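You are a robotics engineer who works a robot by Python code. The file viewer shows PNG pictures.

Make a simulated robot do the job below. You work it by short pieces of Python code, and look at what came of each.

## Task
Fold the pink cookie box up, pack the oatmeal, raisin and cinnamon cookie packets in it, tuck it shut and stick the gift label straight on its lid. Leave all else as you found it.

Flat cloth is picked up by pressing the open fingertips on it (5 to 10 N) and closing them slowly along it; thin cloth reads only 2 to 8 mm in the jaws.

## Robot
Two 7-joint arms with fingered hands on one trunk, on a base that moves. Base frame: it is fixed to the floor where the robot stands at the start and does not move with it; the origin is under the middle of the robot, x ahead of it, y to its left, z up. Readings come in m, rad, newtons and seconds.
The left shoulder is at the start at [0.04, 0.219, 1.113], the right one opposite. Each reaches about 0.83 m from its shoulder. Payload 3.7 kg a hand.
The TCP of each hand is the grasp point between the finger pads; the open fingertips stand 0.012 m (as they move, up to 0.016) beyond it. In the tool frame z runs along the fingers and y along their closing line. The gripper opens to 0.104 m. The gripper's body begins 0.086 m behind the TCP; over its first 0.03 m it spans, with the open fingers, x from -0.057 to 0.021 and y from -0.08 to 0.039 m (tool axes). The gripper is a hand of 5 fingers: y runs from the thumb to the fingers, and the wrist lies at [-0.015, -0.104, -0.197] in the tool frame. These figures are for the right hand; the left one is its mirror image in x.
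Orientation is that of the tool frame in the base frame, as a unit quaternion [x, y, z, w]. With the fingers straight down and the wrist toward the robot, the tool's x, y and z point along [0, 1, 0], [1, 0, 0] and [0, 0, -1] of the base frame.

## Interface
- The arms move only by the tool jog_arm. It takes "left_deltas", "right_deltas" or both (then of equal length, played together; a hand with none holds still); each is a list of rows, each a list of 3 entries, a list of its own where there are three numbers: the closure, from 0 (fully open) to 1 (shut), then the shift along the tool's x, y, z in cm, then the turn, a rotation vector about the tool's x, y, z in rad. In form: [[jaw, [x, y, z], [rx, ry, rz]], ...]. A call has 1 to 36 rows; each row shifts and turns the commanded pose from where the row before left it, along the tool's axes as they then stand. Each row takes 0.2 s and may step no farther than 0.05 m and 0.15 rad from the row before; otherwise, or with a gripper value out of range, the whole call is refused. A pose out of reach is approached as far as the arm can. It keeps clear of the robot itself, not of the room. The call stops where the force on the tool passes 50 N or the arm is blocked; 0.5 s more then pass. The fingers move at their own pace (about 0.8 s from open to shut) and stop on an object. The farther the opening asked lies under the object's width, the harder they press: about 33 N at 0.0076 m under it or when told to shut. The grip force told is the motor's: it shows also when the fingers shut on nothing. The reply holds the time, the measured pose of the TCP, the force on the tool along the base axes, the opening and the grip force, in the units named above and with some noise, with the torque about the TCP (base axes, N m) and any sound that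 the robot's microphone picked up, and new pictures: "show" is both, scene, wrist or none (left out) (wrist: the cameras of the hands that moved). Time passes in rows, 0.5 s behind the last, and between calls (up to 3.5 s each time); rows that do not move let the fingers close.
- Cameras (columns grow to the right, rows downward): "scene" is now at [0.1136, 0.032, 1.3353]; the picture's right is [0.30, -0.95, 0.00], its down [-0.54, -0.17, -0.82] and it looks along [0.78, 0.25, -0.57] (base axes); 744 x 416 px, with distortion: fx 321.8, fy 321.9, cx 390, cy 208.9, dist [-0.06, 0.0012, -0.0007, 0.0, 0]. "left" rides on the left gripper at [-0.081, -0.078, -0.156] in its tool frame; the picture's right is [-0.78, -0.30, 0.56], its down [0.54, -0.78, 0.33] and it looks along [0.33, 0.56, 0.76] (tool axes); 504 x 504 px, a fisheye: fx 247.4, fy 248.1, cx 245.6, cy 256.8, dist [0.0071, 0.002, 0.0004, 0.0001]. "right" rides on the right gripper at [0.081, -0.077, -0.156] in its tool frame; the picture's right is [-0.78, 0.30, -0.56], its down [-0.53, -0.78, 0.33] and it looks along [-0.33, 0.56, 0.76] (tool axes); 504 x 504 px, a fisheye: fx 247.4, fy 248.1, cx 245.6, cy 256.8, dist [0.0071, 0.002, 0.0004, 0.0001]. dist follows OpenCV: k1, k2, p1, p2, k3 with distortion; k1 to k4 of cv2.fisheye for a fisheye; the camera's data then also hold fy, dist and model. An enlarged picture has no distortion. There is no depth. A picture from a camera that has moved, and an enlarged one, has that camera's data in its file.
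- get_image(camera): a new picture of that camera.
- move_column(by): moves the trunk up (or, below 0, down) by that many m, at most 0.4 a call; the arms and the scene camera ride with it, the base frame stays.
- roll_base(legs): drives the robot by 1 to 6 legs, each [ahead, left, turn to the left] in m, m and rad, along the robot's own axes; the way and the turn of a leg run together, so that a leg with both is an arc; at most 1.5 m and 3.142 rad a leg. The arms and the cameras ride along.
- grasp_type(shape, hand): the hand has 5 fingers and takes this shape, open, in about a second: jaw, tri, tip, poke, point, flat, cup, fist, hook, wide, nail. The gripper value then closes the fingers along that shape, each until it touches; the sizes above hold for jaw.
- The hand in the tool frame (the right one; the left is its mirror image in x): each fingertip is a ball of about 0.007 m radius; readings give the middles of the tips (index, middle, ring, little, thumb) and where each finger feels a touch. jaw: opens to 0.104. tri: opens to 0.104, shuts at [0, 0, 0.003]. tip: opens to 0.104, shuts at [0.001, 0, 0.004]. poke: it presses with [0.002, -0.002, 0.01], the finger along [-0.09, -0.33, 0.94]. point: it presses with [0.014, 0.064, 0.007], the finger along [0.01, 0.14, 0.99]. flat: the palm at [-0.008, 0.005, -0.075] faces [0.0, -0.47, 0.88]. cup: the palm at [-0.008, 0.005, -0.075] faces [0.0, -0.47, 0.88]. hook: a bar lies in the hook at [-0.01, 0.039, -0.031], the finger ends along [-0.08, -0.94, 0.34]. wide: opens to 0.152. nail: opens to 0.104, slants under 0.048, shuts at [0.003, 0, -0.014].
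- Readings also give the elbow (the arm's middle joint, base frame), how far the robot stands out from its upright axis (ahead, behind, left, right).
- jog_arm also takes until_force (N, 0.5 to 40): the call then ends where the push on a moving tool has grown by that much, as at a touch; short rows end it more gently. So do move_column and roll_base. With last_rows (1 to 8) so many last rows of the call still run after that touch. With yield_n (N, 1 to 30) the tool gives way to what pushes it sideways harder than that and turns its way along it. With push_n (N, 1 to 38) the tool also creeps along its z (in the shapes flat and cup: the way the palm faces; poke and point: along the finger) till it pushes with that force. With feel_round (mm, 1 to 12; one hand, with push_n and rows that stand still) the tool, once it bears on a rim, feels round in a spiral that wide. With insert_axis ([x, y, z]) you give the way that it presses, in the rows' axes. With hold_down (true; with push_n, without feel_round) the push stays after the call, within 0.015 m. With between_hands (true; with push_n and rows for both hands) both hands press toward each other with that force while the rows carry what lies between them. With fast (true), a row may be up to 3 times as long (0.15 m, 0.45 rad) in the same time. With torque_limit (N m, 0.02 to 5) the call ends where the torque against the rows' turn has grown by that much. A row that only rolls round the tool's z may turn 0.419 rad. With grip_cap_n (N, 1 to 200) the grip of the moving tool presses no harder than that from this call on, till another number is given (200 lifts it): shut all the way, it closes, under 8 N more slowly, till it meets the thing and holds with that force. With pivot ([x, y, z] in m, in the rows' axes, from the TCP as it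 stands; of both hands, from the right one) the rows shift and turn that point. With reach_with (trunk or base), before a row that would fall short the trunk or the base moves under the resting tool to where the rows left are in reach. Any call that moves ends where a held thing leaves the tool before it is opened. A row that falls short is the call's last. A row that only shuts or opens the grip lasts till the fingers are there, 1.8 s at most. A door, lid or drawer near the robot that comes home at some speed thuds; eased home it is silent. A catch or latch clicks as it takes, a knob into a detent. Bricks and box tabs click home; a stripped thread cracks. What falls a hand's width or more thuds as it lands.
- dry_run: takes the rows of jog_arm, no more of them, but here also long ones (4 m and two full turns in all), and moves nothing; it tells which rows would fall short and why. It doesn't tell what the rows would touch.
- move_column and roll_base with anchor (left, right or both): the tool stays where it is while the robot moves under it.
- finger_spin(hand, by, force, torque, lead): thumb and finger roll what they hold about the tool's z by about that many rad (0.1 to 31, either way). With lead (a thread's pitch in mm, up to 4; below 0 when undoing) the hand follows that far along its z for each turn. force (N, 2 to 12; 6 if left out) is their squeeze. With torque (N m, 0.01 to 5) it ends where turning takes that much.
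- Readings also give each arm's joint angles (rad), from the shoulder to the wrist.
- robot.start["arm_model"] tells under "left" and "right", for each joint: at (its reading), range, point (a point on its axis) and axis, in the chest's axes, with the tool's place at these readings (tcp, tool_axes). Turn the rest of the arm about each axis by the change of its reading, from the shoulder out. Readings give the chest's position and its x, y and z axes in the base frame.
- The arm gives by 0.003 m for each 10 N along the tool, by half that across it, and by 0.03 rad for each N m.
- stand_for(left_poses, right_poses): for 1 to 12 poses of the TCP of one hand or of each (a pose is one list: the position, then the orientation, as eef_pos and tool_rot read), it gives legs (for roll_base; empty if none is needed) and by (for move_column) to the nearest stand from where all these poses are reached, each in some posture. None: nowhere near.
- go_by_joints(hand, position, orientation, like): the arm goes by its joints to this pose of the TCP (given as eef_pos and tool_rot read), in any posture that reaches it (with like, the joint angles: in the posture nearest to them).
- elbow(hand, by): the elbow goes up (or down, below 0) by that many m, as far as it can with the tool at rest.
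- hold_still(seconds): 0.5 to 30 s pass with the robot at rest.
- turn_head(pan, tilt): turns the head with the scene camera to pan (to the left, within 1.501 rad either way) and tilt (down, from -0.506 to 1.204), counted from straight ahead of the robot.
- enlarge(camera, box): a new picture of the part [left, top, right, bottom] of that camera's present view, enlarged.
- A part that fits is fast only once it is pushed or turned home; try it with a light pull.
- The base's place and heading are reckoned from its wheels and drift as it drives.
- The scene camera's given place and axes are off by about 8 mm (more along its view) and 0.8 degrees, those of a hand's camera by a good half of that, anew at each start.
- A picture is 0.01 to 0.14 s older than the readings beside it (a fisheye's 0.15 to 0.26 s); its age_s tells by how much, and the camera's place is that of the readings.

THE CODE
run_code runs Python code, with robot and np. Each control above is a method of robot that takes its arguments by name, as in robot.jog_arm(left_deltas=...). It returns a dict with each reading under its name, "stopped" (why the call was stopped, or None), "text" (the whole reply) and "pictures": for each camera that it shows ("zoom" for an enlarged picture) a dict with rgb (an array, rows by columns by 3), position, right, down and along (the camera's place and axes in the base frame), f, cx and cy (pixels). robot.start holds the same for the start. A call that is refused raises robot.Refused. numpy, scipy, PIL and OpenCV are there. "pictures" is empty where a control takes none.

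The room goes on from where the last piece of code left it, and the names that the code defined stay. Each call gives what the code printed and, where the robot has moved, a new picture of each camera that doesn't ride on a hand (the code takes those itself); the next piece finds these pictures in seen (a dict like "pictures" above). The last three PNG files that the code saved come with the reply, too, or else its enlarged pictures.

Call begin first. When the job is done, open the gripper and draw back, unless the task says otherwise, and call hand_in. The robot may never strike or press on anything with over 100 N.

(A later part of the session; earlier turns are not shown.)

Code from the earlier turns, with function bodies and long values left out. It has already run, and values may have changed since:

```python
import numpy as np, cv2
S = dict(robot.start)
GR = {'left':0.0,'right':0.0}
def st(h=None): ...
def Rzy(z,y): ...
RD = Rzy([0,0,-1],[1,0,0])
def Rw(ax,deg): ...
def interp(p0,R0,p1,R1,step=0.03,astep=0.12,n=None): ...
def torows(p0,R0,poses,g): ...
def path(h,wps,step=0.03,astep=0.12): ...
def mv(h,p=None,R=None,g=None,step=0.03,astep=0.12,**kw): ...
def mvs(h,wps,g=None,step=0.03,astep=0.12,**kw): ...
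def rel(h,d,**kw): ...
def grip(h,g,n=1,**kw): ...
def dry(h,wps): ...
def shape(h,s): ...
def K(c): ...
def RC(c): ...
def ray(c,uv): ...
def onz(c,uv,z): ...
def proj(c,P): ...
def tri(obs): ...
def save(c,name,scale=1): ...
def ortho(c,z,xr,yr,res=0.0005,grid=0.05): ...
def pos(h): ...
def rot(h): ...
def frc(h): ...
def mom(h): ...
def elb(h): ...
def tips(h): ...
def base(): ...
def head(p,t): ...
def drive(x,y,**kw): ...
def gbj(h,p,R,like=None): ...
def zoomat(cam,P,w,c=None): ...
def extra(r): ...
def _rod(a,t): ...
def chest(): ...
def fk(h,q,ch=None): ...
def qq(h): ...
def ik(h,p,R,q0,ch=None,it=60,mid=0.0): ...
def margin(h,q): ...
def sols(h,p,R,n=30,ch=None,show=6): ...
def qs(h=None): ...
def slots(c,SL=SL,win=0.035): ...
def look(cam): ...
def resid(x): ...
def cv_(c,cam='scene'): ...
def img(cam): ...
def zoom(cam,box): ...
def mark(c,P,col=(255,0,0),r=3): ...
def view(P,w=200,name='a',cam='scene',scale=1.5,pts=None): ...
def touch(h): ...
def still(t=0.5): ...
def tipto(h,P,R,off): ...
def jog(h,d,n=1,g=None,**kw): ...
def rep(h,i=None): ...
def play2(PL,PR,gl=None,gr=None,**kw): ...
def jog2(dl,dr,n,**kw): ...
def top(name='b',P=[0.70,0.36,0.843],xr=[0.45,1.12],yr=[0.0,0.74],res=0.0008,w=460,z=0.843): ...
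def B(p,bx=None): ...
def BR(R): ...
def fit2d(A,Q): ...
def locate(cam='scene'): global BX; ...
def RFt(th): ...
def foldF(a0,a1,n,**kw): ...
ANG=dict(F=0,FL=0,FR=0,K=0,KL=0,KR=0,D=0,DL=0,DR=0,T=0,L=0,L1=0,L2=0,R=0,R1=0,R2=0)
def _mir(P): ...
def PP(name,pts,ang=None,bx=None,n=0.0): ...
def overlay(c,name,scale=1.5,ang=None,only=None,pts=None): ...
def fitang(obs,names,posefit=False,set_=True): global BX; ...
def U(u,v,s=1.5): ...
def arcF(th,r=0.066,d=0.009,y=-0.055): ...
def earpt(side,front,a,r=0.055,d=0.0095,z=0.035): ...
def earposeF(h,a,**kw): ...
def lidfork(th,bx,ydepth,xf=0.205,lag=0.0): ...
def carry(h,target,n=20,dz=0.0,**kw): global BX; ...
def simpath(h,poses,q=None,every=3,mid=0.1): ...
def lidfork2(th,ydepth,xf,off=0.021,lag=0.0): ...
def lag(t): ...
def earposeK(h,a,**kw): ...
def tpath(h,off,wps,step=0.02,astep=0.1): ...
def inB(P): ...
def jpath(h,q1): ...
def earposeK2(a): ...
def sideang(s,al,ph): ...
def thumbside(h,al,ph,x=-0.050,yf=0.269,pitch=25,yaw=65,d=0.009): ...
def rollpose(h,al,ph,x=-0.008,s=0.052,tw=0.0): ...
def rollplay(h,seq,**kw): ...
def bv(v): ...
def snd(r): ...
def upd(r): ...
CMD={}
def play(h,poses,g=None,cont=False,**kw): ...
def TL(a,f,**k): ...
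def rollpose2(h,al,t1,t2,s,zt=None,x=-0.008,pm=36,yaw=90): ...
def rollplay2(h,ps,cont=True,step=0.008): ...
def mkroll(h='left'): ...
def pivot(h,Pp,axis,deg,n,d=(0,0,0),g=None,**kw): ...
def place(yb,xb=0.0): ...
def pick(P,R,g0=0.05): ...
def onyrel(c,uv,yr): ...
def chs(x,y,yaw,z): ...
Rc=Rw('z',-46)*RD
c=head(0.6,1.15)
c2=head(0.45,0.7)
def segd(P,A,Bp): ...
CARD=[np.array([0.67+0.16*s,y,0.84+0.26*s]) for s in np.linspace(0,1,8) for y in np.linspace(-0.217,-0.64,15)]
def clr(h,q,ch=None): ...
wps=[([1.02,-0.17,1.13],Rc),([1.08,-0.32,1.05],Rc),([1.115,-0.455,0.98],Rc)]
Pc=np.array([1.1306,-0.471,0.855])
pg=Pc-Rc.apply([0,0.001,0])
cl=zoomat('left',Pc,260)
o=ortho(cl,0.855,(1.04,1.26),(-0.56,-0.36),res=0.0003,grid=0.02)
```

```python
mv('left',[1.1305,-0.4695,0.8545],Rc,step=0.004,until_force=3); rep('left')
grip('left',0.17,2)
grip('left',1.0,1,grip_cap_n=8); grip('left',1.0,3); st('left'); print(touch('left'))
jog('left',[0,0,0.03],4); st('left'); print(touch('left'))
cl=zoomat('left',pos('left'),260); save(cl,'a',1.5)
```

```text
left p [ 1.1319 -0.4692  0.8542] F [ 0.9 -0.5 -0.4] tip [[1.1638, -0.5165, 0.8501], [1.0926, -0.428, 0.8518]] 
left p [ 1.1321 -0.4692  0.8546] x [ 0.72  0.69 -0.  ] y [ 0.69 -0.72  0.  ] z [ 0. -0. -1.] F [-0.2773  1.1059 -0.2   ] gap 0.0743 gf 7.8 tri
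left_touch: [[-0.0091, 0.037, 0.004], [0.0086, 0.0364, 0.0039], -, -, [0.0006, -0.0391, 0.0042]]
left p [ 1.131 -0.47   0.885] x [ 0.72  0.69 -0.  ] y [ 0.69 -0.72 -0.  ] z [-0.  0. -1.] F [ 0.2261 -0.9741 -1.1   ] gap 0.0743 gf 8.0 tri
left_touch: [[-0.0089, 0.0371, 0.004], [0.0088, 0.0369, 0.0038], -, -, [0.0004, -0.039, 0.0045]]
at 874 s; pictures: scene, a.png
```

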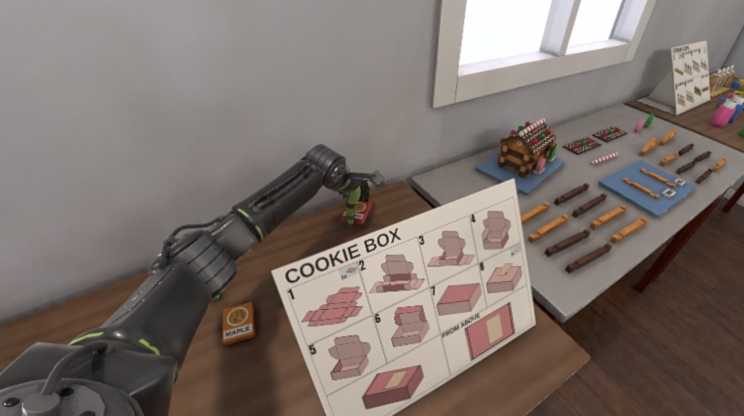

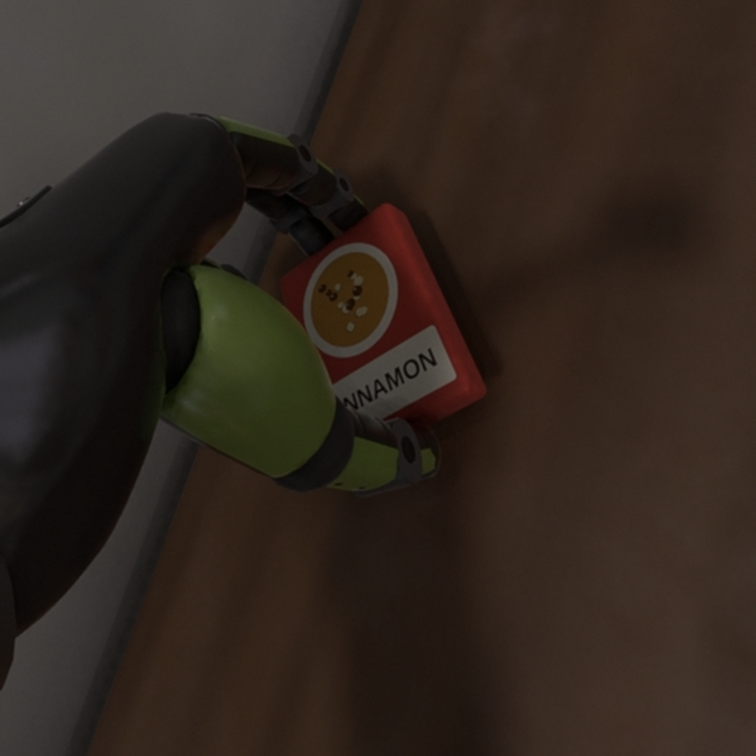

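```python
mvs('left',[([1.12,-0.46,0.98],Rc),([1.08,-0.32,1.05],Rc),([1.02,-0.17,1.08],Rc),([0.96,-0.10,1.10],Rc)],step=0.025); st('left'); qs('left')
r=drive(0.22,-0.15); st('left')
r=upd(robot.roll_base(legs=[[0,0,float(0.0-base()[2])]])); print(base(),r['stopped']); st(); qs()
c=head(0.3,0.8)
```

```text
left p [ 0.9605 -0.0984  1.0957] x [0.72 0.69 0.  ] y [ 0.69 -0.72  0.  ] z [ 0. -0. -1.] F [-0.366   0.1614 -0.2   ] gap 0.0771 gf 8.2 tri
left [ 1.052  2.436 -1.059  2.37   1.789 -0.764  0.264] elbow [0.7237 0.2185 1.3352]
base [ 0.215  -0.1508 -0.9884] None
left p [ 0.734  -0.0995  1.0976] x [0.72 0.69 0.01] y [ 0.69 -0.72  0.01] z [ 0.01 -0.   -1.  ] F [-0.3336 -0.5086  0.5   ] gap 0.076 gf 7.7 tri
[ 0.2187 -0.1487  0.0386] None
left p [0.443  0.3169 1.0967] x [-0.21  0.98  0.  ] y [0.98 0.21 0.01] z [ 0.01  0.01 -1.  ] F [ 0.0511 -0.1319  1.1   ] gap 0.0741 gf 8.0 tri
right p [ 0.5562 -0.4581  1.0912] x [-0.01  1.   -0.01] y [ 1.    0.01 -0.  ] z [-0.   -0.01 -1.  ] F [ 0.3768 -0.3848 -0.3   ] gap 0.0896 gf 0.1 tri
left [ 1.051  2.435 -1.059  2.372  1.787 -0.763  0.265] elbow [0.0501 0.2823 1.3391]
right [ 1.888  1.667 -1.508  2.512  1.363 -1.405  0.876] elbow [ 0.2644 -0.6878  1.2139]
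at 886 s; pictures: scene
```

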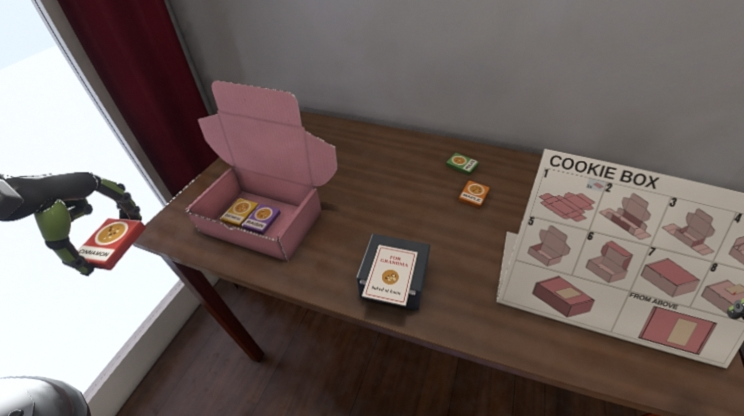

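```python
print(touch('left'))
mv('left',[0.55,0.30,1.05],RD,step=0.025); qs('left')
zb=zoomat('scene',B([0,0,0.05]),220); overlay(zb,'a')
cl=zoomat('left',B([0,0,0.03]),300); overlay(cl,'b')
```

```text
left_touch: [[-0.0093, 0.0367, 0.0036], [0.0088, 0.037, 0.0044], -, -, [0.0002, -0.0387, 0.0035]]
left [ 0.84   1.995 -0.934  2.192  1.564 -0.747  0.344] elbow [0.1602 0.3652 1.2994]
at 888 s; pictures: scene, a.png, b.png
```

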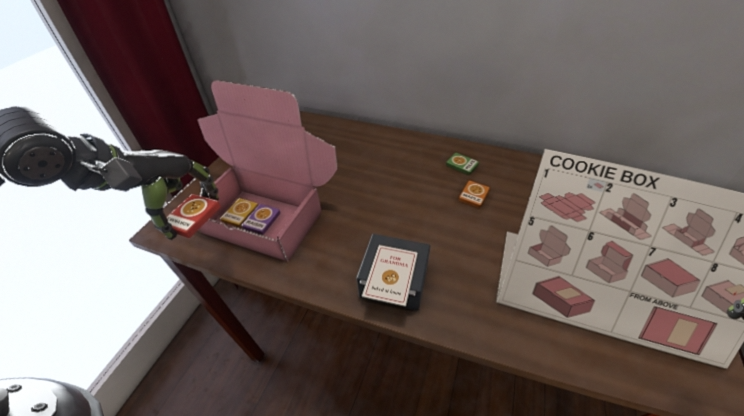

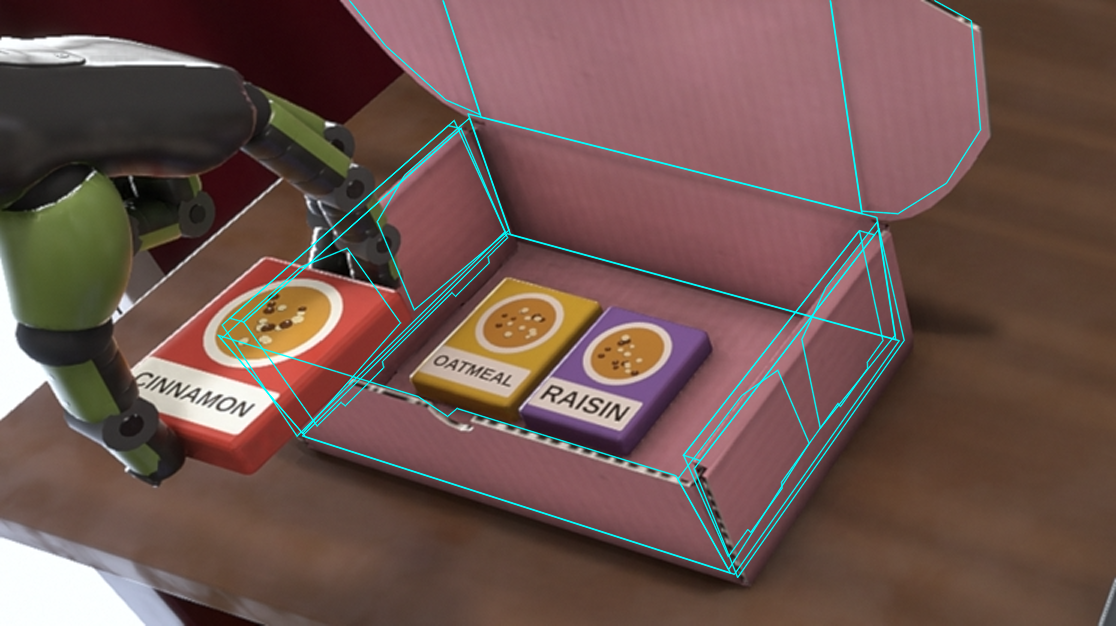

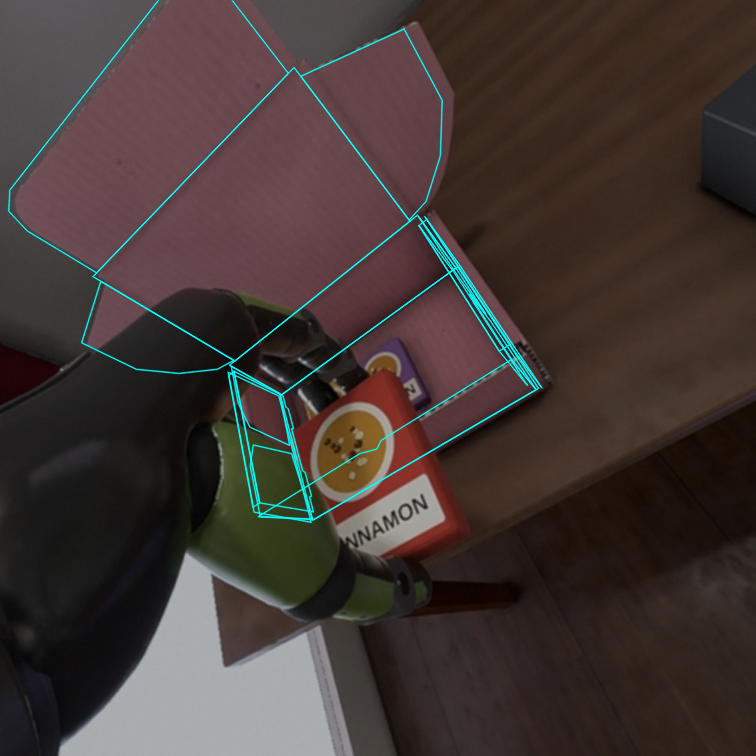

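```python
obs=[(zb,U(694,486),'F',(-0.1545,-0.118)),(zb,U(746,583),'R',(-0.0775,-0.121)),(zb,U(890,232),'R',(0.0775,-0.199)),(zb,U(461,125),'L',(0.0775,0.199)),(zb,U(303,441),'L',(-0.0775,0.121)),(cl,U(551,383),'R',(-0.0775,-0.121)),(cl,U(416,21),'DR',(0.273,-0.178)),(zb,U(979,26),'DR',(0.273,-0.178))]
fitang(obs,[],posefit=True)
print('raisin corners',inB(onz(zb,U(710,335),0.858)),inB(onz(zb,U(622,431),0.858)),inB(onz(zb,U(613,307),0.858)))
Rb=BR(RD); Pt=B([0.002,-0.061,0])
mvs('left',[([0.66,Pt[1],1.0],Rb),([Pt[0],Pt[1],0.96],Rb),([Pt[0],Pt[1],0.90],Rb)],step=0.02); rep('left'); qs('left')
cl=zoomat('left',pos('left'),280); overlay(cl,'b',only=['B','F','R2','K'])
view(B([0,-0.03,0.03]),160,'a')
```

```text
{} box [0.7091 0.3434] yaw 0.2 res mm [2.8 1.9 0.8 0.5 2.  1.4 2.  1.9]
raisin corners [ 0.0366 -0.0333  0.015 ] [-0.0311 -0.0293  0.015 ] [0.0372 0.0238 0.015 ]
left p [0.7097 0.2826 0.9008] F [-0.4 -0.  -0.2] tip [[0.7514, 0.2736, 0.8968], [0.665, 0.2826, 0.8982]] left: [[-0.0094, 0.0376, 0.0037], [0.009, 0.0366, 0.0037], -, -, [0.0, -0.0394, 0.0032]]
left [ 0.684  1.244 -0.838  1.679  1.056 -0.874  0.414] elbow [0.3234 0.3684 1.1339]
at 892 s; pictures: scene, b.png, a.png
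```

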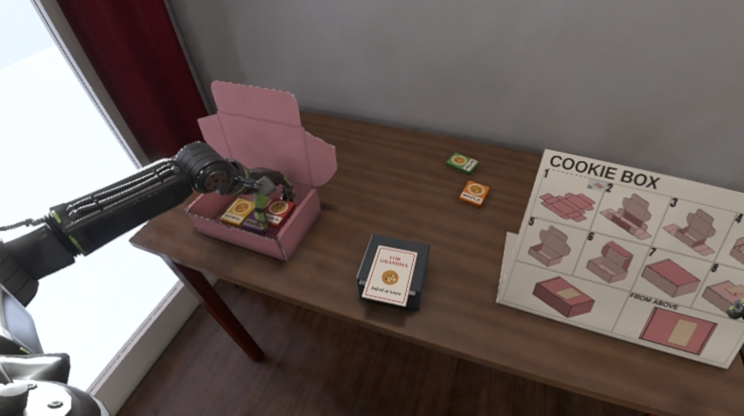

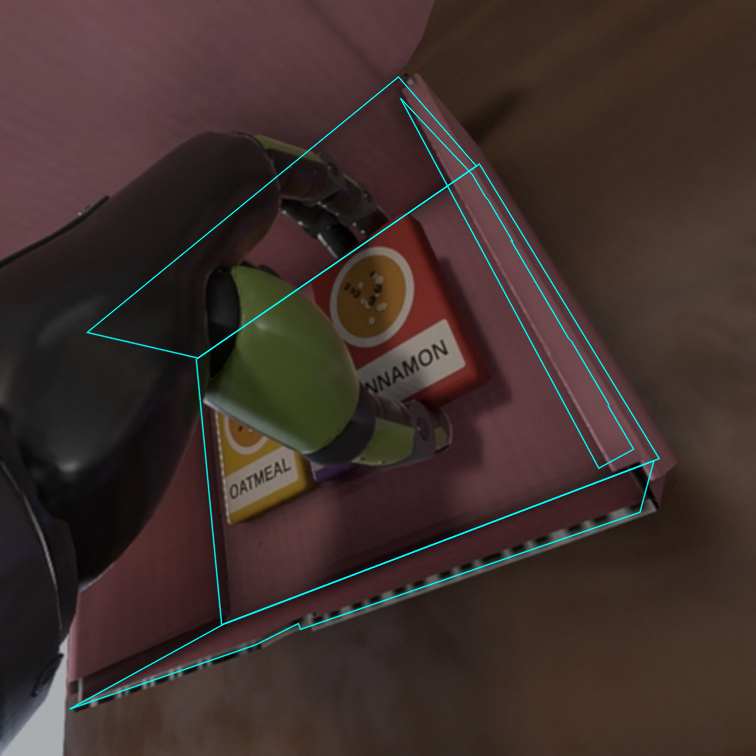

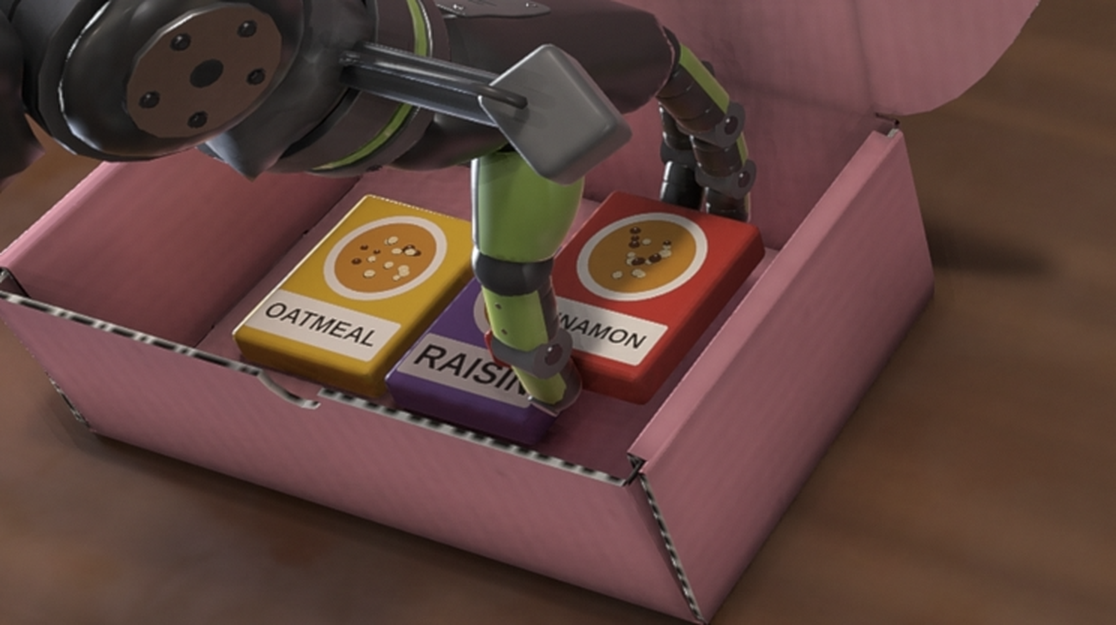

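```python
Pt=B([0.002,-0.0645,0])
mv('left',[Pt[0],Pt[1],0.88],Rb,step=0.01); rep('left')
r=mv('left',[Pt[0],Pt[1],0.854],Rb,step=0.002,until_force=2); rep('left')
view(B([0,-0.03,0.03]),160,'a')
if pos('left')[2]<0.8595:
    grip('left',0.12,3); rep('left')
    p=pos('left'); mv('left',[p[0],p[1],0.98],Rb,step=0.015,until_force=4); rep('left')
    mv('left',[0.58,0.25,1.04],Rb)
    view(B([0,-0.0,0.03]),200,'b')
```

```text
left p [0.7108 0.2771 0.8795] F [-0.4 -0.4 -1.8] tip [[0.7525, 0.268, 0.8757], [0.6661, 0.2771, 0.8768]] left: [[-0.0084, 0.0373, 0.0039], [0.0091, 0.0368, 0.0039], -, -, [-0.0003, -0.0382, 0.0045]]
stopped: stopped in row 13 (left hand): the force on the tool changed by as much as was asked; the commanded 
left p [0.7114 0.2794 0.8564] F [-0.2 -0.   0.8] tip [[0.7532, 0.2703, 0.8527], [0.6667, 0.2793, 0.8537]] left: [[-0.0095, 0.037, 0.0041], [0.0093, 0.0375, 0.0043], -, -, [0.0, -0.0399, 0.0032]]
left p [0.7114 0.2794 0.856 ] F [-0.2  0.6  0.5] tip [[0.7642, 0.2701, 0.8518], [0.6567, 0.279, 0.8528]] 
left p [0.712  0.2776 0.9814] F [-0.3  0.3  0.1] tip [[0.7648, 0.2688, 0.977], [0.6573, 0.2768, 0.9784]]
at 905 s; pictures: scene, a.png, b.png
```

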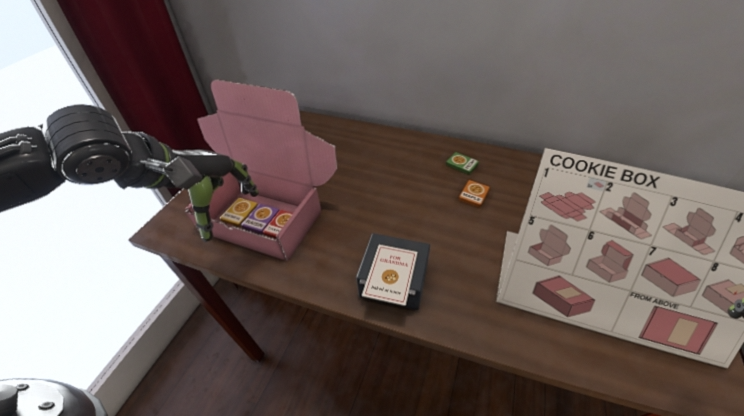

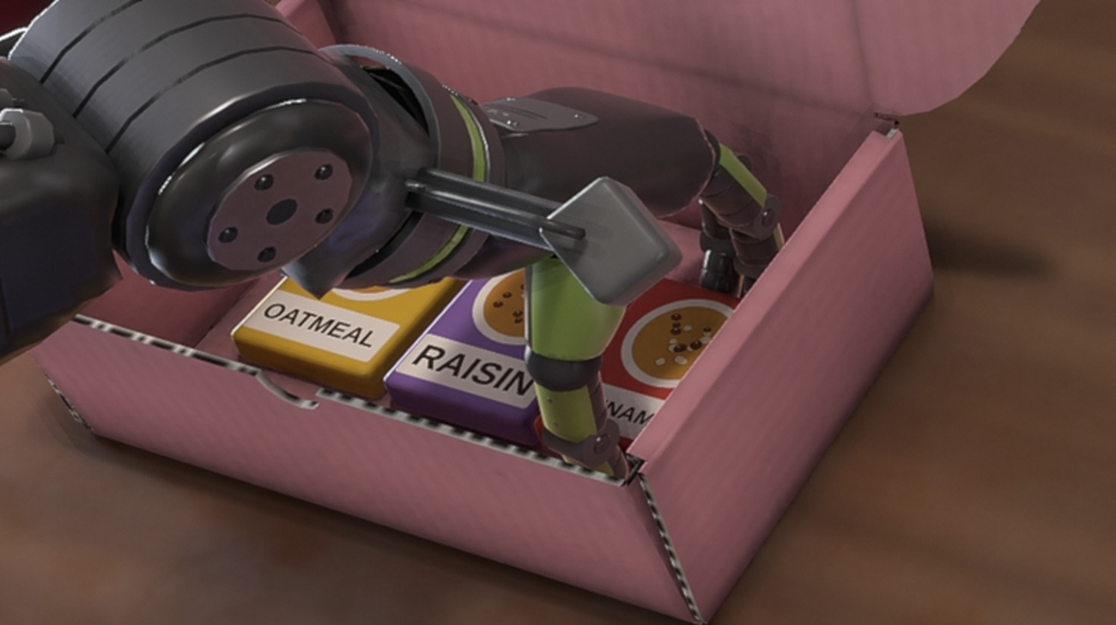

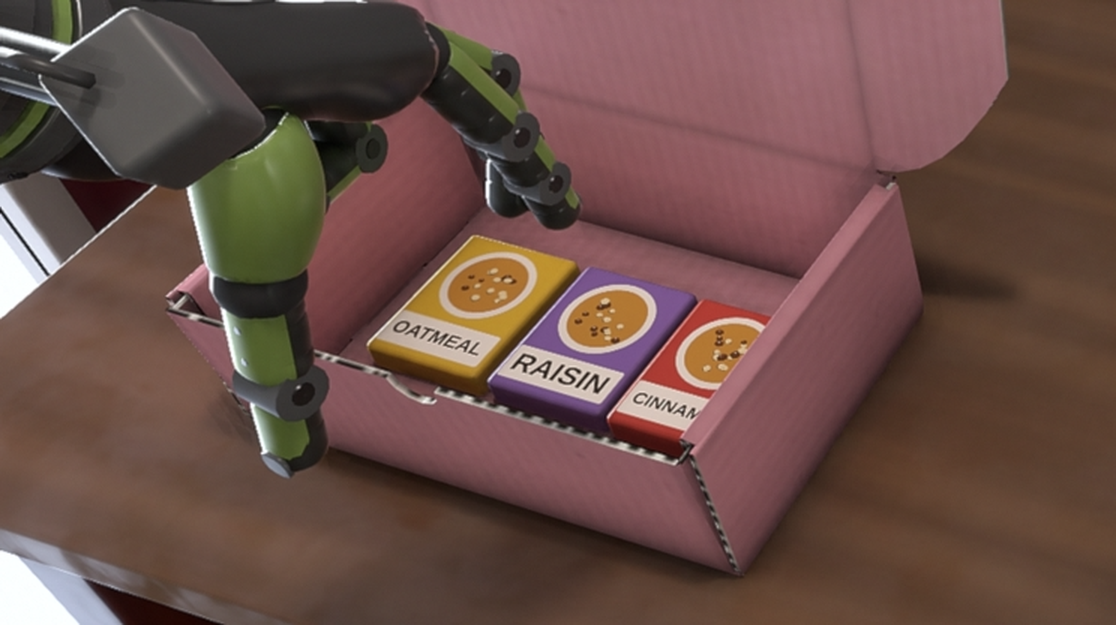

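```python
mv('left',[0.54,0.18,1.06],Rw('z',-20)*RD); qs('left')
r=drive(0.27,0.31)
upd(robot.move_column(by=-0.04)); st(); qs()
c=head(0.1,0.8)
zb=zoomat('scene',B([0,0,0.13]),440); overlay(zb,'a',scale=2)
```

```text
left [ 0.899  1.831 -0.796  2.398  1.581 -0.915  0.316] elbow [0.1956 0.3811 1.2649]
base [0.2735 0.3305 0.0306] None
left p [0.5924 0.6638 1.0228] x [ 0.34  0.94 -0.  ] y [ 0.94 -0.34 -0.  ] z [-0. -0. -1.] F [ 0.4978 -0.1103 -0.2   ] gap 0.0937 gf 0.0 tri
right p [0.6125 0.0226 1.0501] x [-0.02  1.   -0.01] y [ 1.    0.02 -0.  ] z [-0.   -0.01 -1.  ] F [-0.0511  0.1319  0.6   ] gap 0.0896 gf 0.0 tri
left [ 0.906  1.831 -0.806  2.398  1.578 -0.911  0.314] elbow [0.2447 0.8568 1.2296]
right [ 1.92   1.669 -1.548  2.515  1.353 -1.401  0.878] elbow [ 0.3208 -0.2061  1.1729]
at 912 s; pictures: scene, a.png
```

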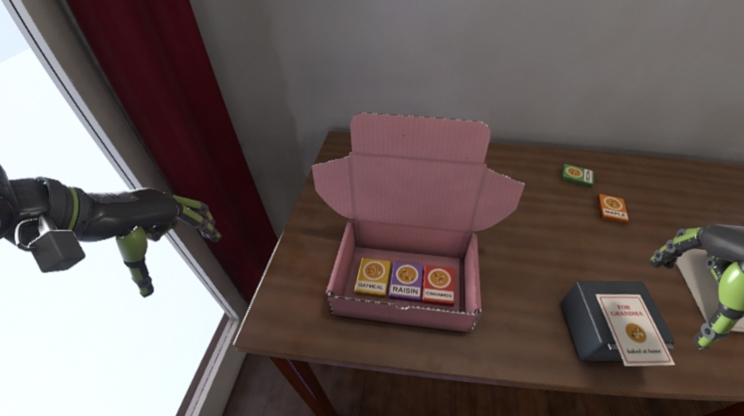

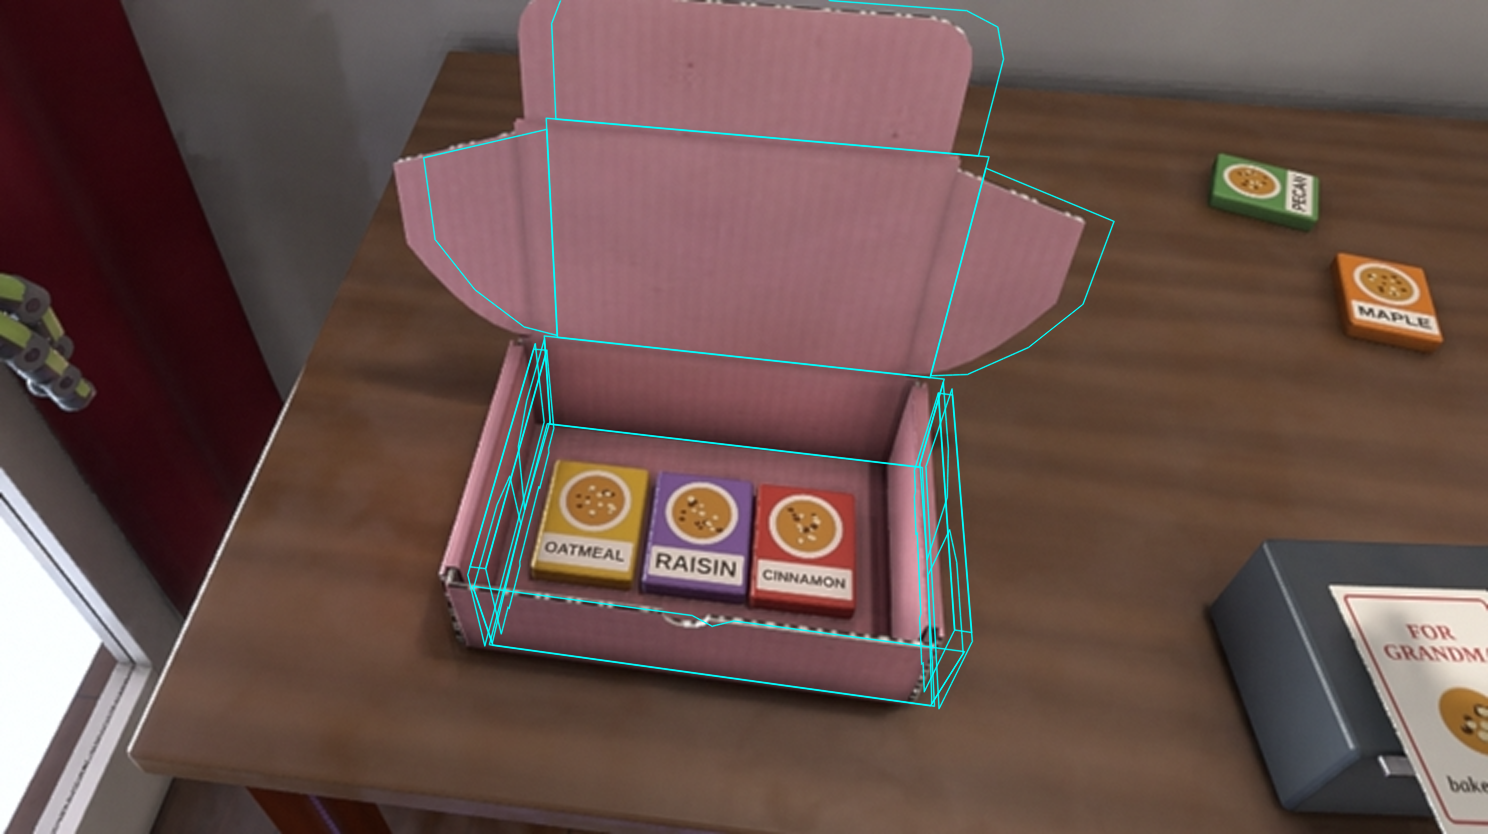

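```python
u2=lambda u,v:U(u,v,2)
obs=[(zb,u2(446,584),'F',(-0.1545,0.118)),(zb,u2(935,645),'F',(-0.1545,-0.118)),(zb,u2(466,645),'L',(-0.0775,0.121)),(zb,u2(912,702),'R',(-0.0775,-0.121)),(zb,u2(510,341),'L',(0.0775,0.199)),(zb,u2(927,389),'R',(0.0775,-0.199)),(zb,u2(395,162),'DL',(0.273,0.178)),(zb,u2(1084,220),'DR',(0.273,-0.178)),(zb,u2(516,120),'D',(0.3035,0.11)),(zb,u2(960,157),'D',(0.3035,-0.11))]
fitang(obs,['F','D','DL','DR'],posefit=True); overlay(zb,'a',scale=2)
SG={'left':1,'right':-1}; WN={'left':'DL','right':'DR'}
def lidR(th):  # rotation about box Y that takes the upright lid (th=90) to th
    return Rw('y',th-90)
def sideR(h,th,tilt=30):
    s=SG[h]; t=np.radians(tilt)
    return BR(lidR(th)*Rzy([-np.sin(t),-s*np.cos(t),0],[np.cos(t),-s*np.sin(t),0]))
def angs(th,W=None,T=None):
    a={'D':180-th-ANG['K']}
    if W is not None: a.update(DL=W,DR=W)
    if T is not None: a['T']=T
    return a
print(PP('D',(0.3035,0),angs(90)),PP('D',(0.3035,0),angs(0)))
for h in ('left','right'):
    s=SG[h]
    for th in (95,30):
        P=PP(WN[h],(0.27,s*0.125),angs(th,95),n=-0.005)
        q,e=ik(h,P,sideR(h,th),qq(h),mid=0.1); print(h,th,P,q.round(2),'e %.4f'%e,'elb',fk(h,q)[2][3].round(2),'wr',fk(h,q)[2][5].round(2))
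```

```text
{'F': 84.9, 'D': 0.3, 'DL': 1.6, 'DR': -0.4} box [0.7089 0.3567] yaw 0.6 res mm [0.3 0.5 2.5 1.4 1.1 2.4 0.5 0.5 0.3 0.2]
[0.7923 0.3576 1.0682] [0.6433 0.356  0.9192]
left 95 [0.7858 0.4712 1.0356] [ 0.75  0.52 -0.42  1.15  2.19 -1.36  0.27] e 0.0000 elb [0.5  0.71 0.98] wr [0.79 0.69 1.02]
left 30 [0.6834 0.4701 0.9636] [ 0.41  0.69 -0.41  1.5   2.43 -1.26 -0.99] e 0.0001 elb [0.41 0.75 0.95] wr [0.7  0.69 0.96]
right 95 [0.7883 0.2439 1.0356] [ 0.75  0.62 -0.61  1.29  2.34 -1.14  0.24] e 0.0000 elb [ 0.52 -0.06  0.99] wr [0.8  0.02 1.02]
right 30 [0.6858 0.2428 0.9636] [ 0.4   0.74 -0.52  1.62  2.48 -1.07 -1.04] e 0.0001 elb [ 0.43 -0.09  0.96] wr [0.71 0.02 0.96]
at 912 s; pictures: a.png
```

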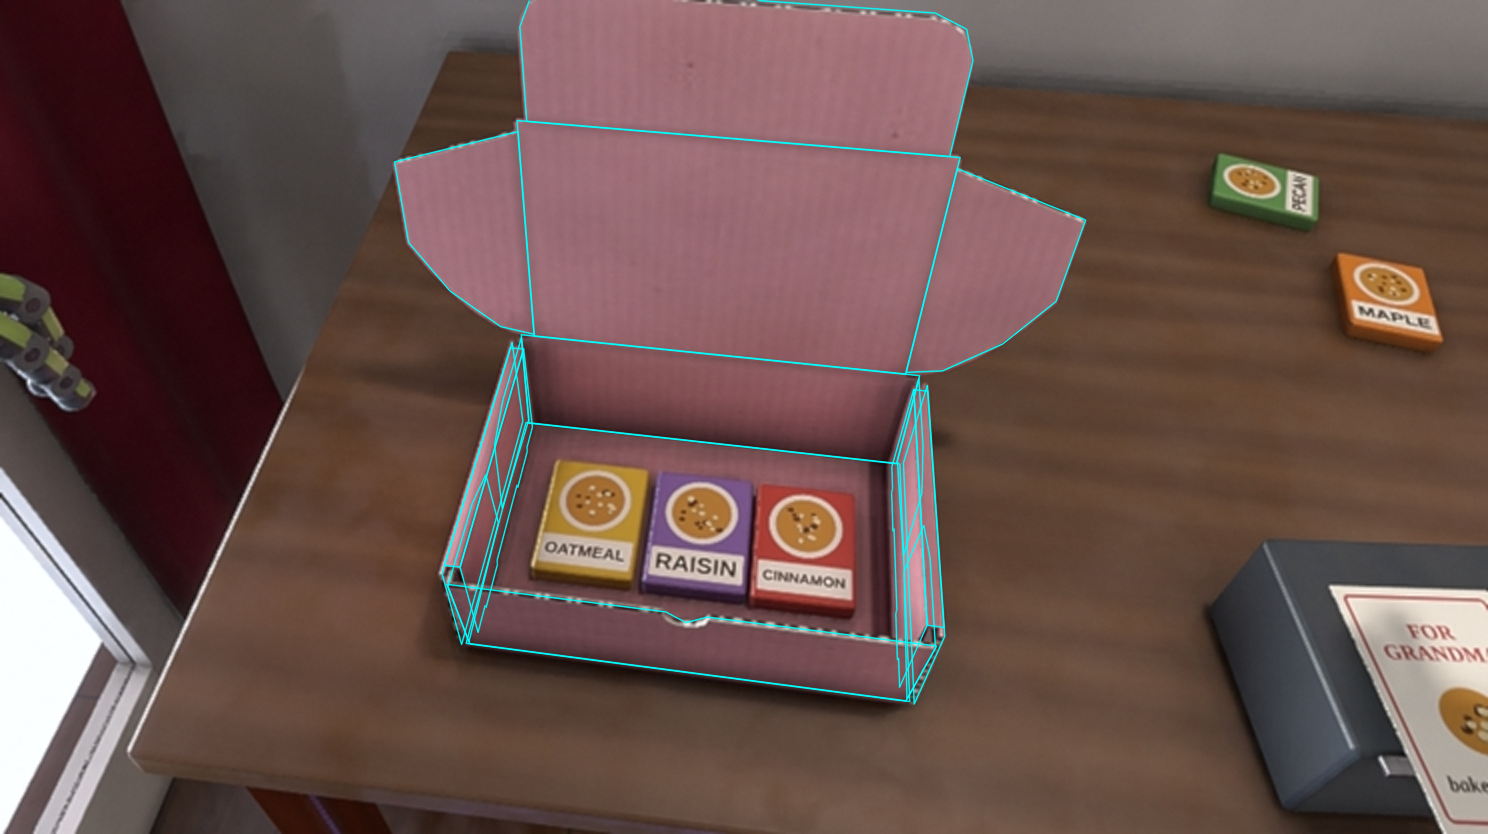

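```python
ANG.update(DL=0,DR=0,D=0.3)
def sideR(h,th,tilt=30,roll=30):
    s=SG[h]; t=np.radians(tilt); r=np.radians(roll)
    z0=np.array([-np.sin(t),-s*np.cos(t),0]); y0=[np.cos(t),-s*np.sin(t),0]
    return BR(lidR(th)*Rzy(z0*np.cos(r)+np.array([0,0,-1])*np.sin(r),y0))
def holdbox(h,yb,n=20):
    Rb=BR(RD); P=B([0.002,yb,0])
    mv(h,[P[0],P[1],0.95],Rb,g=0.10,step=0.025)
    r=mv(h,[P[0],P[1],0.872],Rb,step=0.012,until_force=3); rep(h)
    if r['stopped']: return
    mv(h,[P[0],P[1],0.85],Rb,step=0.004,until_force=3); rep(h)
    if pos(h)[2]<0.858:
        grip(h,GR[h],6,push_n=n,hold_down=True); rep(h)
shape('left','tip'); print(np.array(S['left_fingertips']))
mvs('right',[([0.66,0.2,1.02],BR(RD)),([0.70,0.335,1.0],BR(RD))],g=0.1)
holdbox('right',-0.02)
Rl=sideR('left',95,25,30); off=np.array(S['left_fingertips'])[0]
def wingP(h,W,a=0.068,d=0.05,n=-0.0085,th=95): return PP(WN[h],(0.1545+a,SG[h]*(0.110+d)),angs(th,W),n=n)
P0=wingP('left',0,n=-0.025); Ppre=P0+bv([0.01,0.06,0.03])
poses=tpath('left',off,[([0.70,0.66,1.04],sideR('left',95,25,60)),(Ppre,Rl),(P0,Rl)]+[(wingP('left',W),Rl) for W in range(0,96,19)],step=0.03)
simpath('left',poses,every=3)
```

```text
[[ 0.0006  0.0578  0.0014]
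 [ 0.0092 -0.003  -0.0457]
 [ 0.0249 -0.0066 -0.0551]
 [ 0.0362 -0.0079 -0.0624]
 [ 0.     -0.0581  0.0029]]
right p [0.6254 0.0498 1.0413] F [ 0.   0.  -0.3] tip [[0.6787, 0.0596, 1.0375], [0.5702, 0.0497, 1.0386]] 
right p [0.6805 0.2353 0.9166] F [ 0.2 -0.5  0.5] tip [[0.7339, 0.2439, 0.9133], [0.6254, 0.2354, 0.914]] right: [[0.0148, 0.0527, -0.0008], -, -, -, -]
0 [ 0.91  1.79 -0.81  2.29  1.72 -0.94  0.2 ] e 0.000 elb [0.26 0.86 1.22] wr [0.52 0.73 1.22]
3 [ 0.94  1.63 -0.81  1.98  2.04 -1.1  -0.01] e 0.000 elb [0.29 0.87 1.19] wr [0.58 0.79 1.22]
6 [ 0.93  1.41 -0.77  1.68  2.17 -1.27 -0.04] e 0.000 elb [0.35 0.86 1.15] wr [0.64 0.83 1.2 ]
9 [ 0.91  1.08 -0.68  1.38  2.14 -1.37  0.03] e 0.000 elb [0.43 0.83 1.09] wr [0.72 0.82 1.15]
12 [ 0.87  0.84 -0.57  1.22  2.06 -1.4   0.08] e 0.000 elb [0.47 0.78 1.05] wr [0.76 0.79 1.1 ]
15 [ 0.71  0.82 -0.47  1.42  1.98 -1.31  0.17] e 0.000 elb [0.45 0.78 1.02] wr [0.74 0.75 1.08]
18 [ 0.54  0.87 -0.35  1.66  1.96 -1.26  0.28] e 0.000 elb [0.42 0.79 1.01] wr [0.69 0.73 1.08]
20 [ 0.5   0.85 -0.35  1.77  1.89 -1.21  0.37] e 0.000 elb [0.41 0.79 1.  ] wr [0.68 0.7  1.08]
at 929 s; pictures: scene
```

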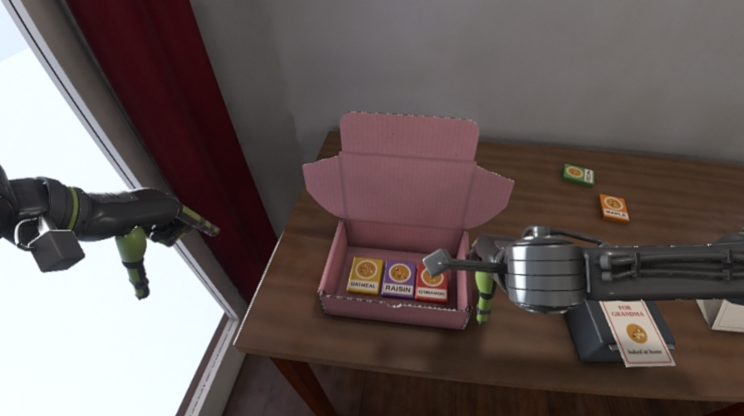

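```python
print(S['text']); print(S['stopped']); qs()
view(B([0,-0.05,0.06]),300,'a')
```

```text
clock: 929.3
left_eef_pos: [0.2775, 0.8473, 1.0219]
left_tool_rot: [0.681, 0.733, -0.003, 0.0]
left_contact_force: [-0.6, -0.3, -1.4]
left_moment: [0.01, -0.02, -0.01]
left_finger_gap: 0.104
left_gripper_force: 0.0
left_shape: tip
left_fingertips: [[0.0006, 0.0578, 0.0014], [0.0091, -0.0026, -0.0465], [0.0249, -0.0066, -0.0551], [0.0362, -0.0079, -0.0624], [0.0, -0.0581, 0.0029]]
left_joint angles: [0.906, 1.831, -0.806, 2.398, 1.578, -0.913, 0.314]
left_elbow: [-0.1219, 0.8827, 1.2296]
right_eef_pos: [0.5277, 0.4899, 0.9166]
right_tool_rot: [0.539, 0.842, -0.005, -0.002]
right_contact_force: [0.4, -0.4, 0.5]
right_moment: [-0.02, 0.02, -0.04]
right_finger_gap: 0.0922
right_gripper_force: 0.1
right_shape: tri
right_fingertips: [[0.0077, 0.0535, 0.0027], [-0.0095, 0.0543, 0.0036], [-0.0248, -0.0069, -0.0548], [-0.0369, -0.008, -0.0622], [0.001, -0.0551, 0.0032]]
right_touch: [[0.0148, 0.0527, -0.0008], -, -, -, -]
right_joint angles: [1.501, 0.721, -1.74, 2.302, 0.752, -1.499, 1.682]
right_elbow: [0.5558, 0.1648, 1.1574]
right joints allow a turn about the tool's z of: [1.396, -4.363]
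trunk travel left (down, up): [-0.412, 0.06]
robot x, y, heading: [0.1169, 0.4128, 0.446]
stands out: [0.481, 0.336, 0.603, 0.479]
chest position: [0.1155, 0.4121, 1.1752]
chest axes: [[0.8991, 0.4377, -0.001], [-0.4377, 0.8991, -0.0009], [0.0005, 0.0013, 1.0]]
head pan, tilt: [0.101, 0.799]
None
left [ 0.906  1.831 -0.806  2.398  1.578 -0.913  0.314] elbow [0.2447 0.8568 1.2296]
right [ 1.501  0.721 -1.74   2.302  0.752 -1.499  1.682] elbow [ 0.575  -0.0735  1.1574]
at 929 s; pictures: a.png
```

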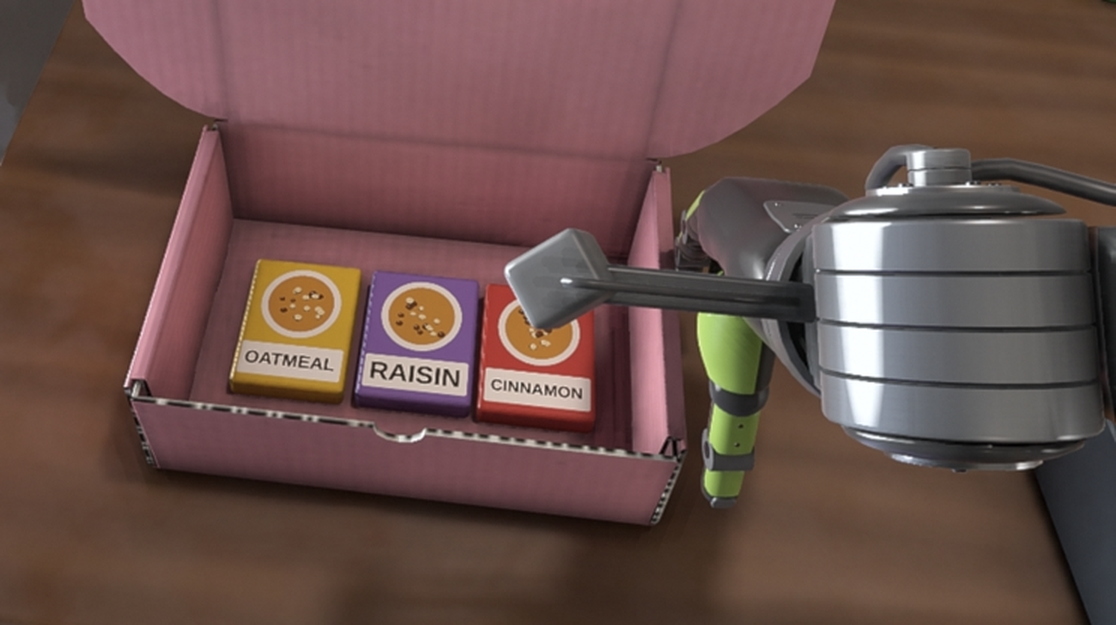

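```python
def odd(r):
    keys=('clock','left_','right_','trunk','robot x','stands','chest','head','left joints','right joints')
    for l in r['text'].split('\n'):
        if l.strip() and not l.startswith(keys) and not l.startswith('stopped') and 'sound' not in l.lower(): print('  |',l[:200])
def play(h,poses,g=None,cont=False,tol=0.015,**kw):
    if g is None: g=GR[h]
    p0,R0=CMD[h] if (cont and h in CMD) else (pos(h),rot(h))
    rows=torows(p0,R0,poses,g); GR[h]=rows[-1][0]; CMD[h]=poses[-1]
    for i in range(0,len(rows),36):
        r=upd(robot.jog_arm(**{h+'_deltas':rows[i:i+36]},**kw)); odd(r)
        if r['stopped']: print('stopped:',r['stopped'][:100]); CMD.pop(h,None); break
        tp,tR=poses[min(i+36,len(rows))-1]; e=np.linalg.norm(pos(h)-tp); ea=(tR.inv()*rot(h)).magnitude()
        if (e>tol or ea>0.15) and not any(k in kw for k in ('push_n','yield_n')):
            CMD.pop(h,None); raise RuntimeError('%s fell short by %.3f m %.2f rad; q=%s'%(h,e,ea,qq(h)))
    return r
jog('right',[0.005,-0.015,0.0],2); jog('right',[0.02,0,0.07],4); rep('right'); qs('right')
zb=zoomat('scene',B([0,0,0.13]),440); save(zb,'a',2)
```

```text
right p [0.7043 0.2203 0.9859] F [-0.2 -0.   0.5] tip [[0.7583, 0.2298, 0.9808], [0.6492, 0.2206, 0.9831]] 
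right [ 1.644  0.782 -1.625  2.264  0.97  -1.504  1.539] elbow [ 0.5633 -0.0901  1.1953]
at 931 s; pictures: scene, a.png
```

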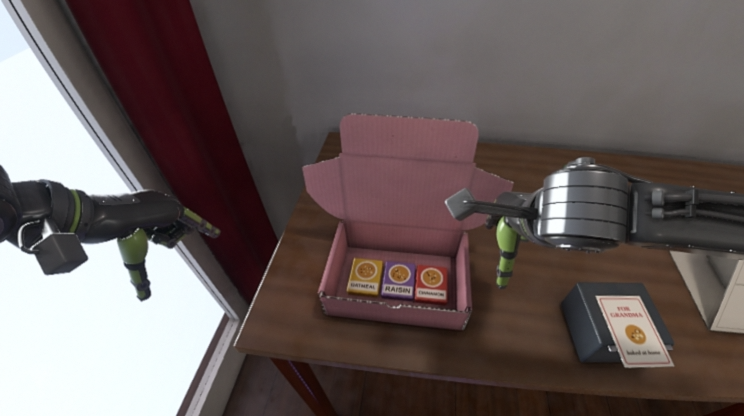

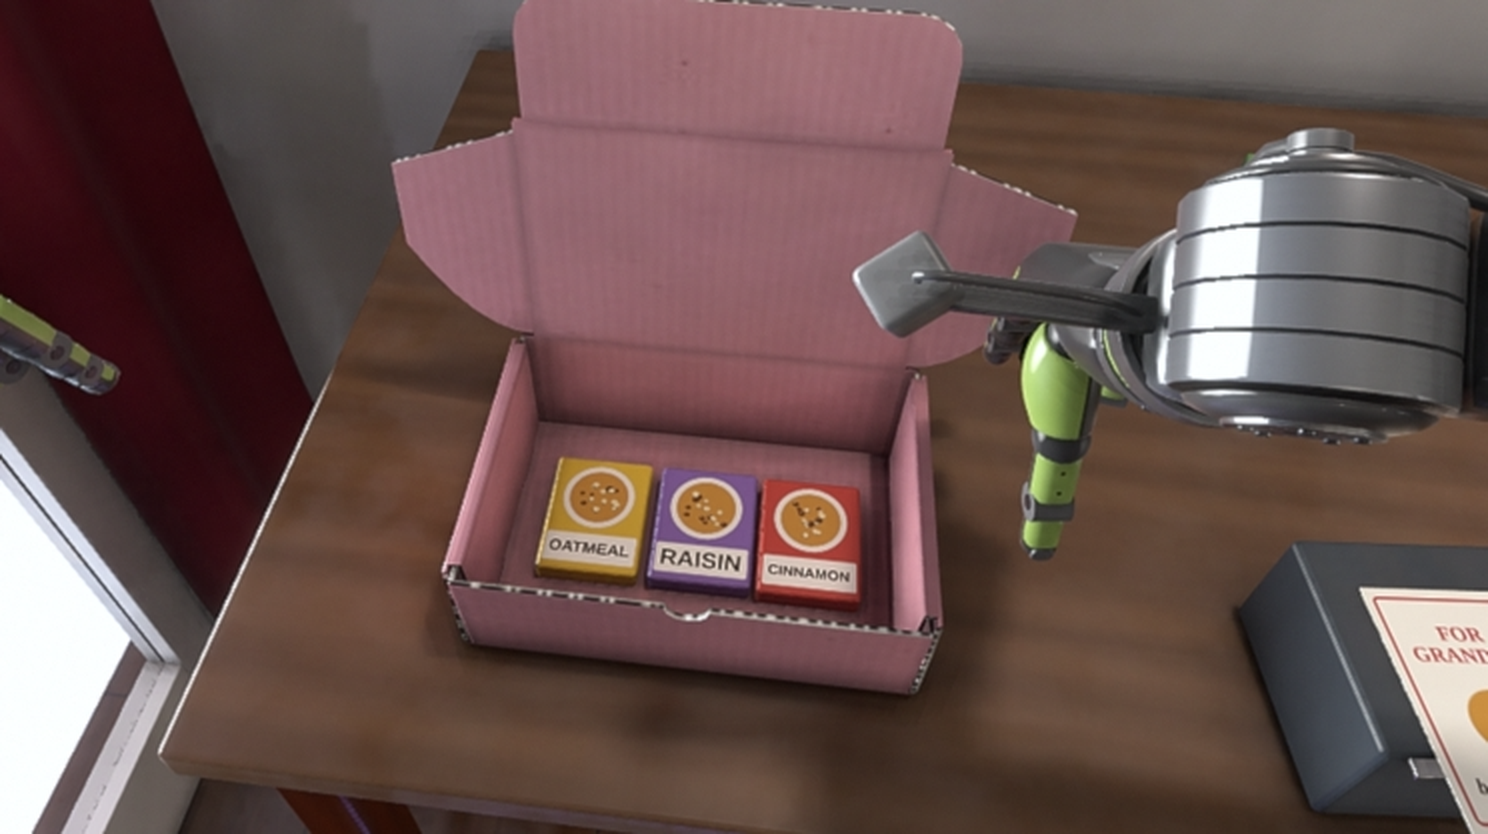

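```python
obs=[(zb,u2(450,582),'F',(-0.1545,0.118)),(zb,u2(933,634),'F',(-0.1545,-0.118)),(zb,u2(470,641),'L',(-0.0775,0.121)),(zb,u2(916,693),'R',(-0.0775,-0.121)),(zb,u2(514,339),'L',(0.0775,0.199)),(zb,u2(926,377),'R',(0.0775,-0.199)),(zb,u2(392,162),'DL',(0.273,0.178)),(zb,u2(1077,212),'DR',(0.273,-0.178)),(zb,u2(513,119),'D',(0.3035,0.11)),(zb,u2(951,150),'D',(0.3035,-0.11))]
fitang(obs,['D'],posefit=True)
for uv in [(662,469),(756,475),(648,575),(753,583)]: print(inB(onz(zb,u2(*uv),0.858)))
mv('right',B([0.0,-0.02,0.14]),BR(RD),g=0.1); qs('right')
holdbox('right',-0.02)
view(B([0,0.05,0.1]),330,'a')
```

```text
{'D': 0.6} box [0.7115 0.3726] yaw 1.8 res mm [0.3 1.1 1.8 0.3 0.4 0.6 1.  0.3 0.3 0.9]
[0.0366 0.0279 0.015 ]
[ 0.0388 -0.0291  0.015 ]
[-0.0351  0.027   0.015 ]
[-0.0332 -0.0318  0.015 ]
right [ 1.609  0.325 -1.606  2.     0.949 -1.606  1.684] elbow [0.6277 0.0439 1.1935]
right p [0.7121 0.3501 0.8726] F [-0.2  0.2  0.1] tip [[0.766, 0.3606, 0.8681], [0.657, 0.3494, 0.8692]] 
stopped: stopped in row 6 (right hand): the force on the tool changed by as much as was asked; the commanded 
right p [0.7163 0.3549 0.8557] F [-0.  -0.9  1. ] tip [[0.7702, 0.3654, 0.8514], [0.6613, 0.3542, 0.8521]] right: [-, [-0.0123, 0.0547, 0.0123], -, -, -]
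right p [0.7172 0.3552 0.854 ] F [-2.2 -0.8 21.4] tip [[0.7716, 0.3646, 0.8518], [0.6613, 0.353, 0.8495]] right: [-, [-0.011, 0.0549, 0.0119], -, -, [0.0017, -0.058, 0.009]]
at 941 s; pictures: scene, a.png
```

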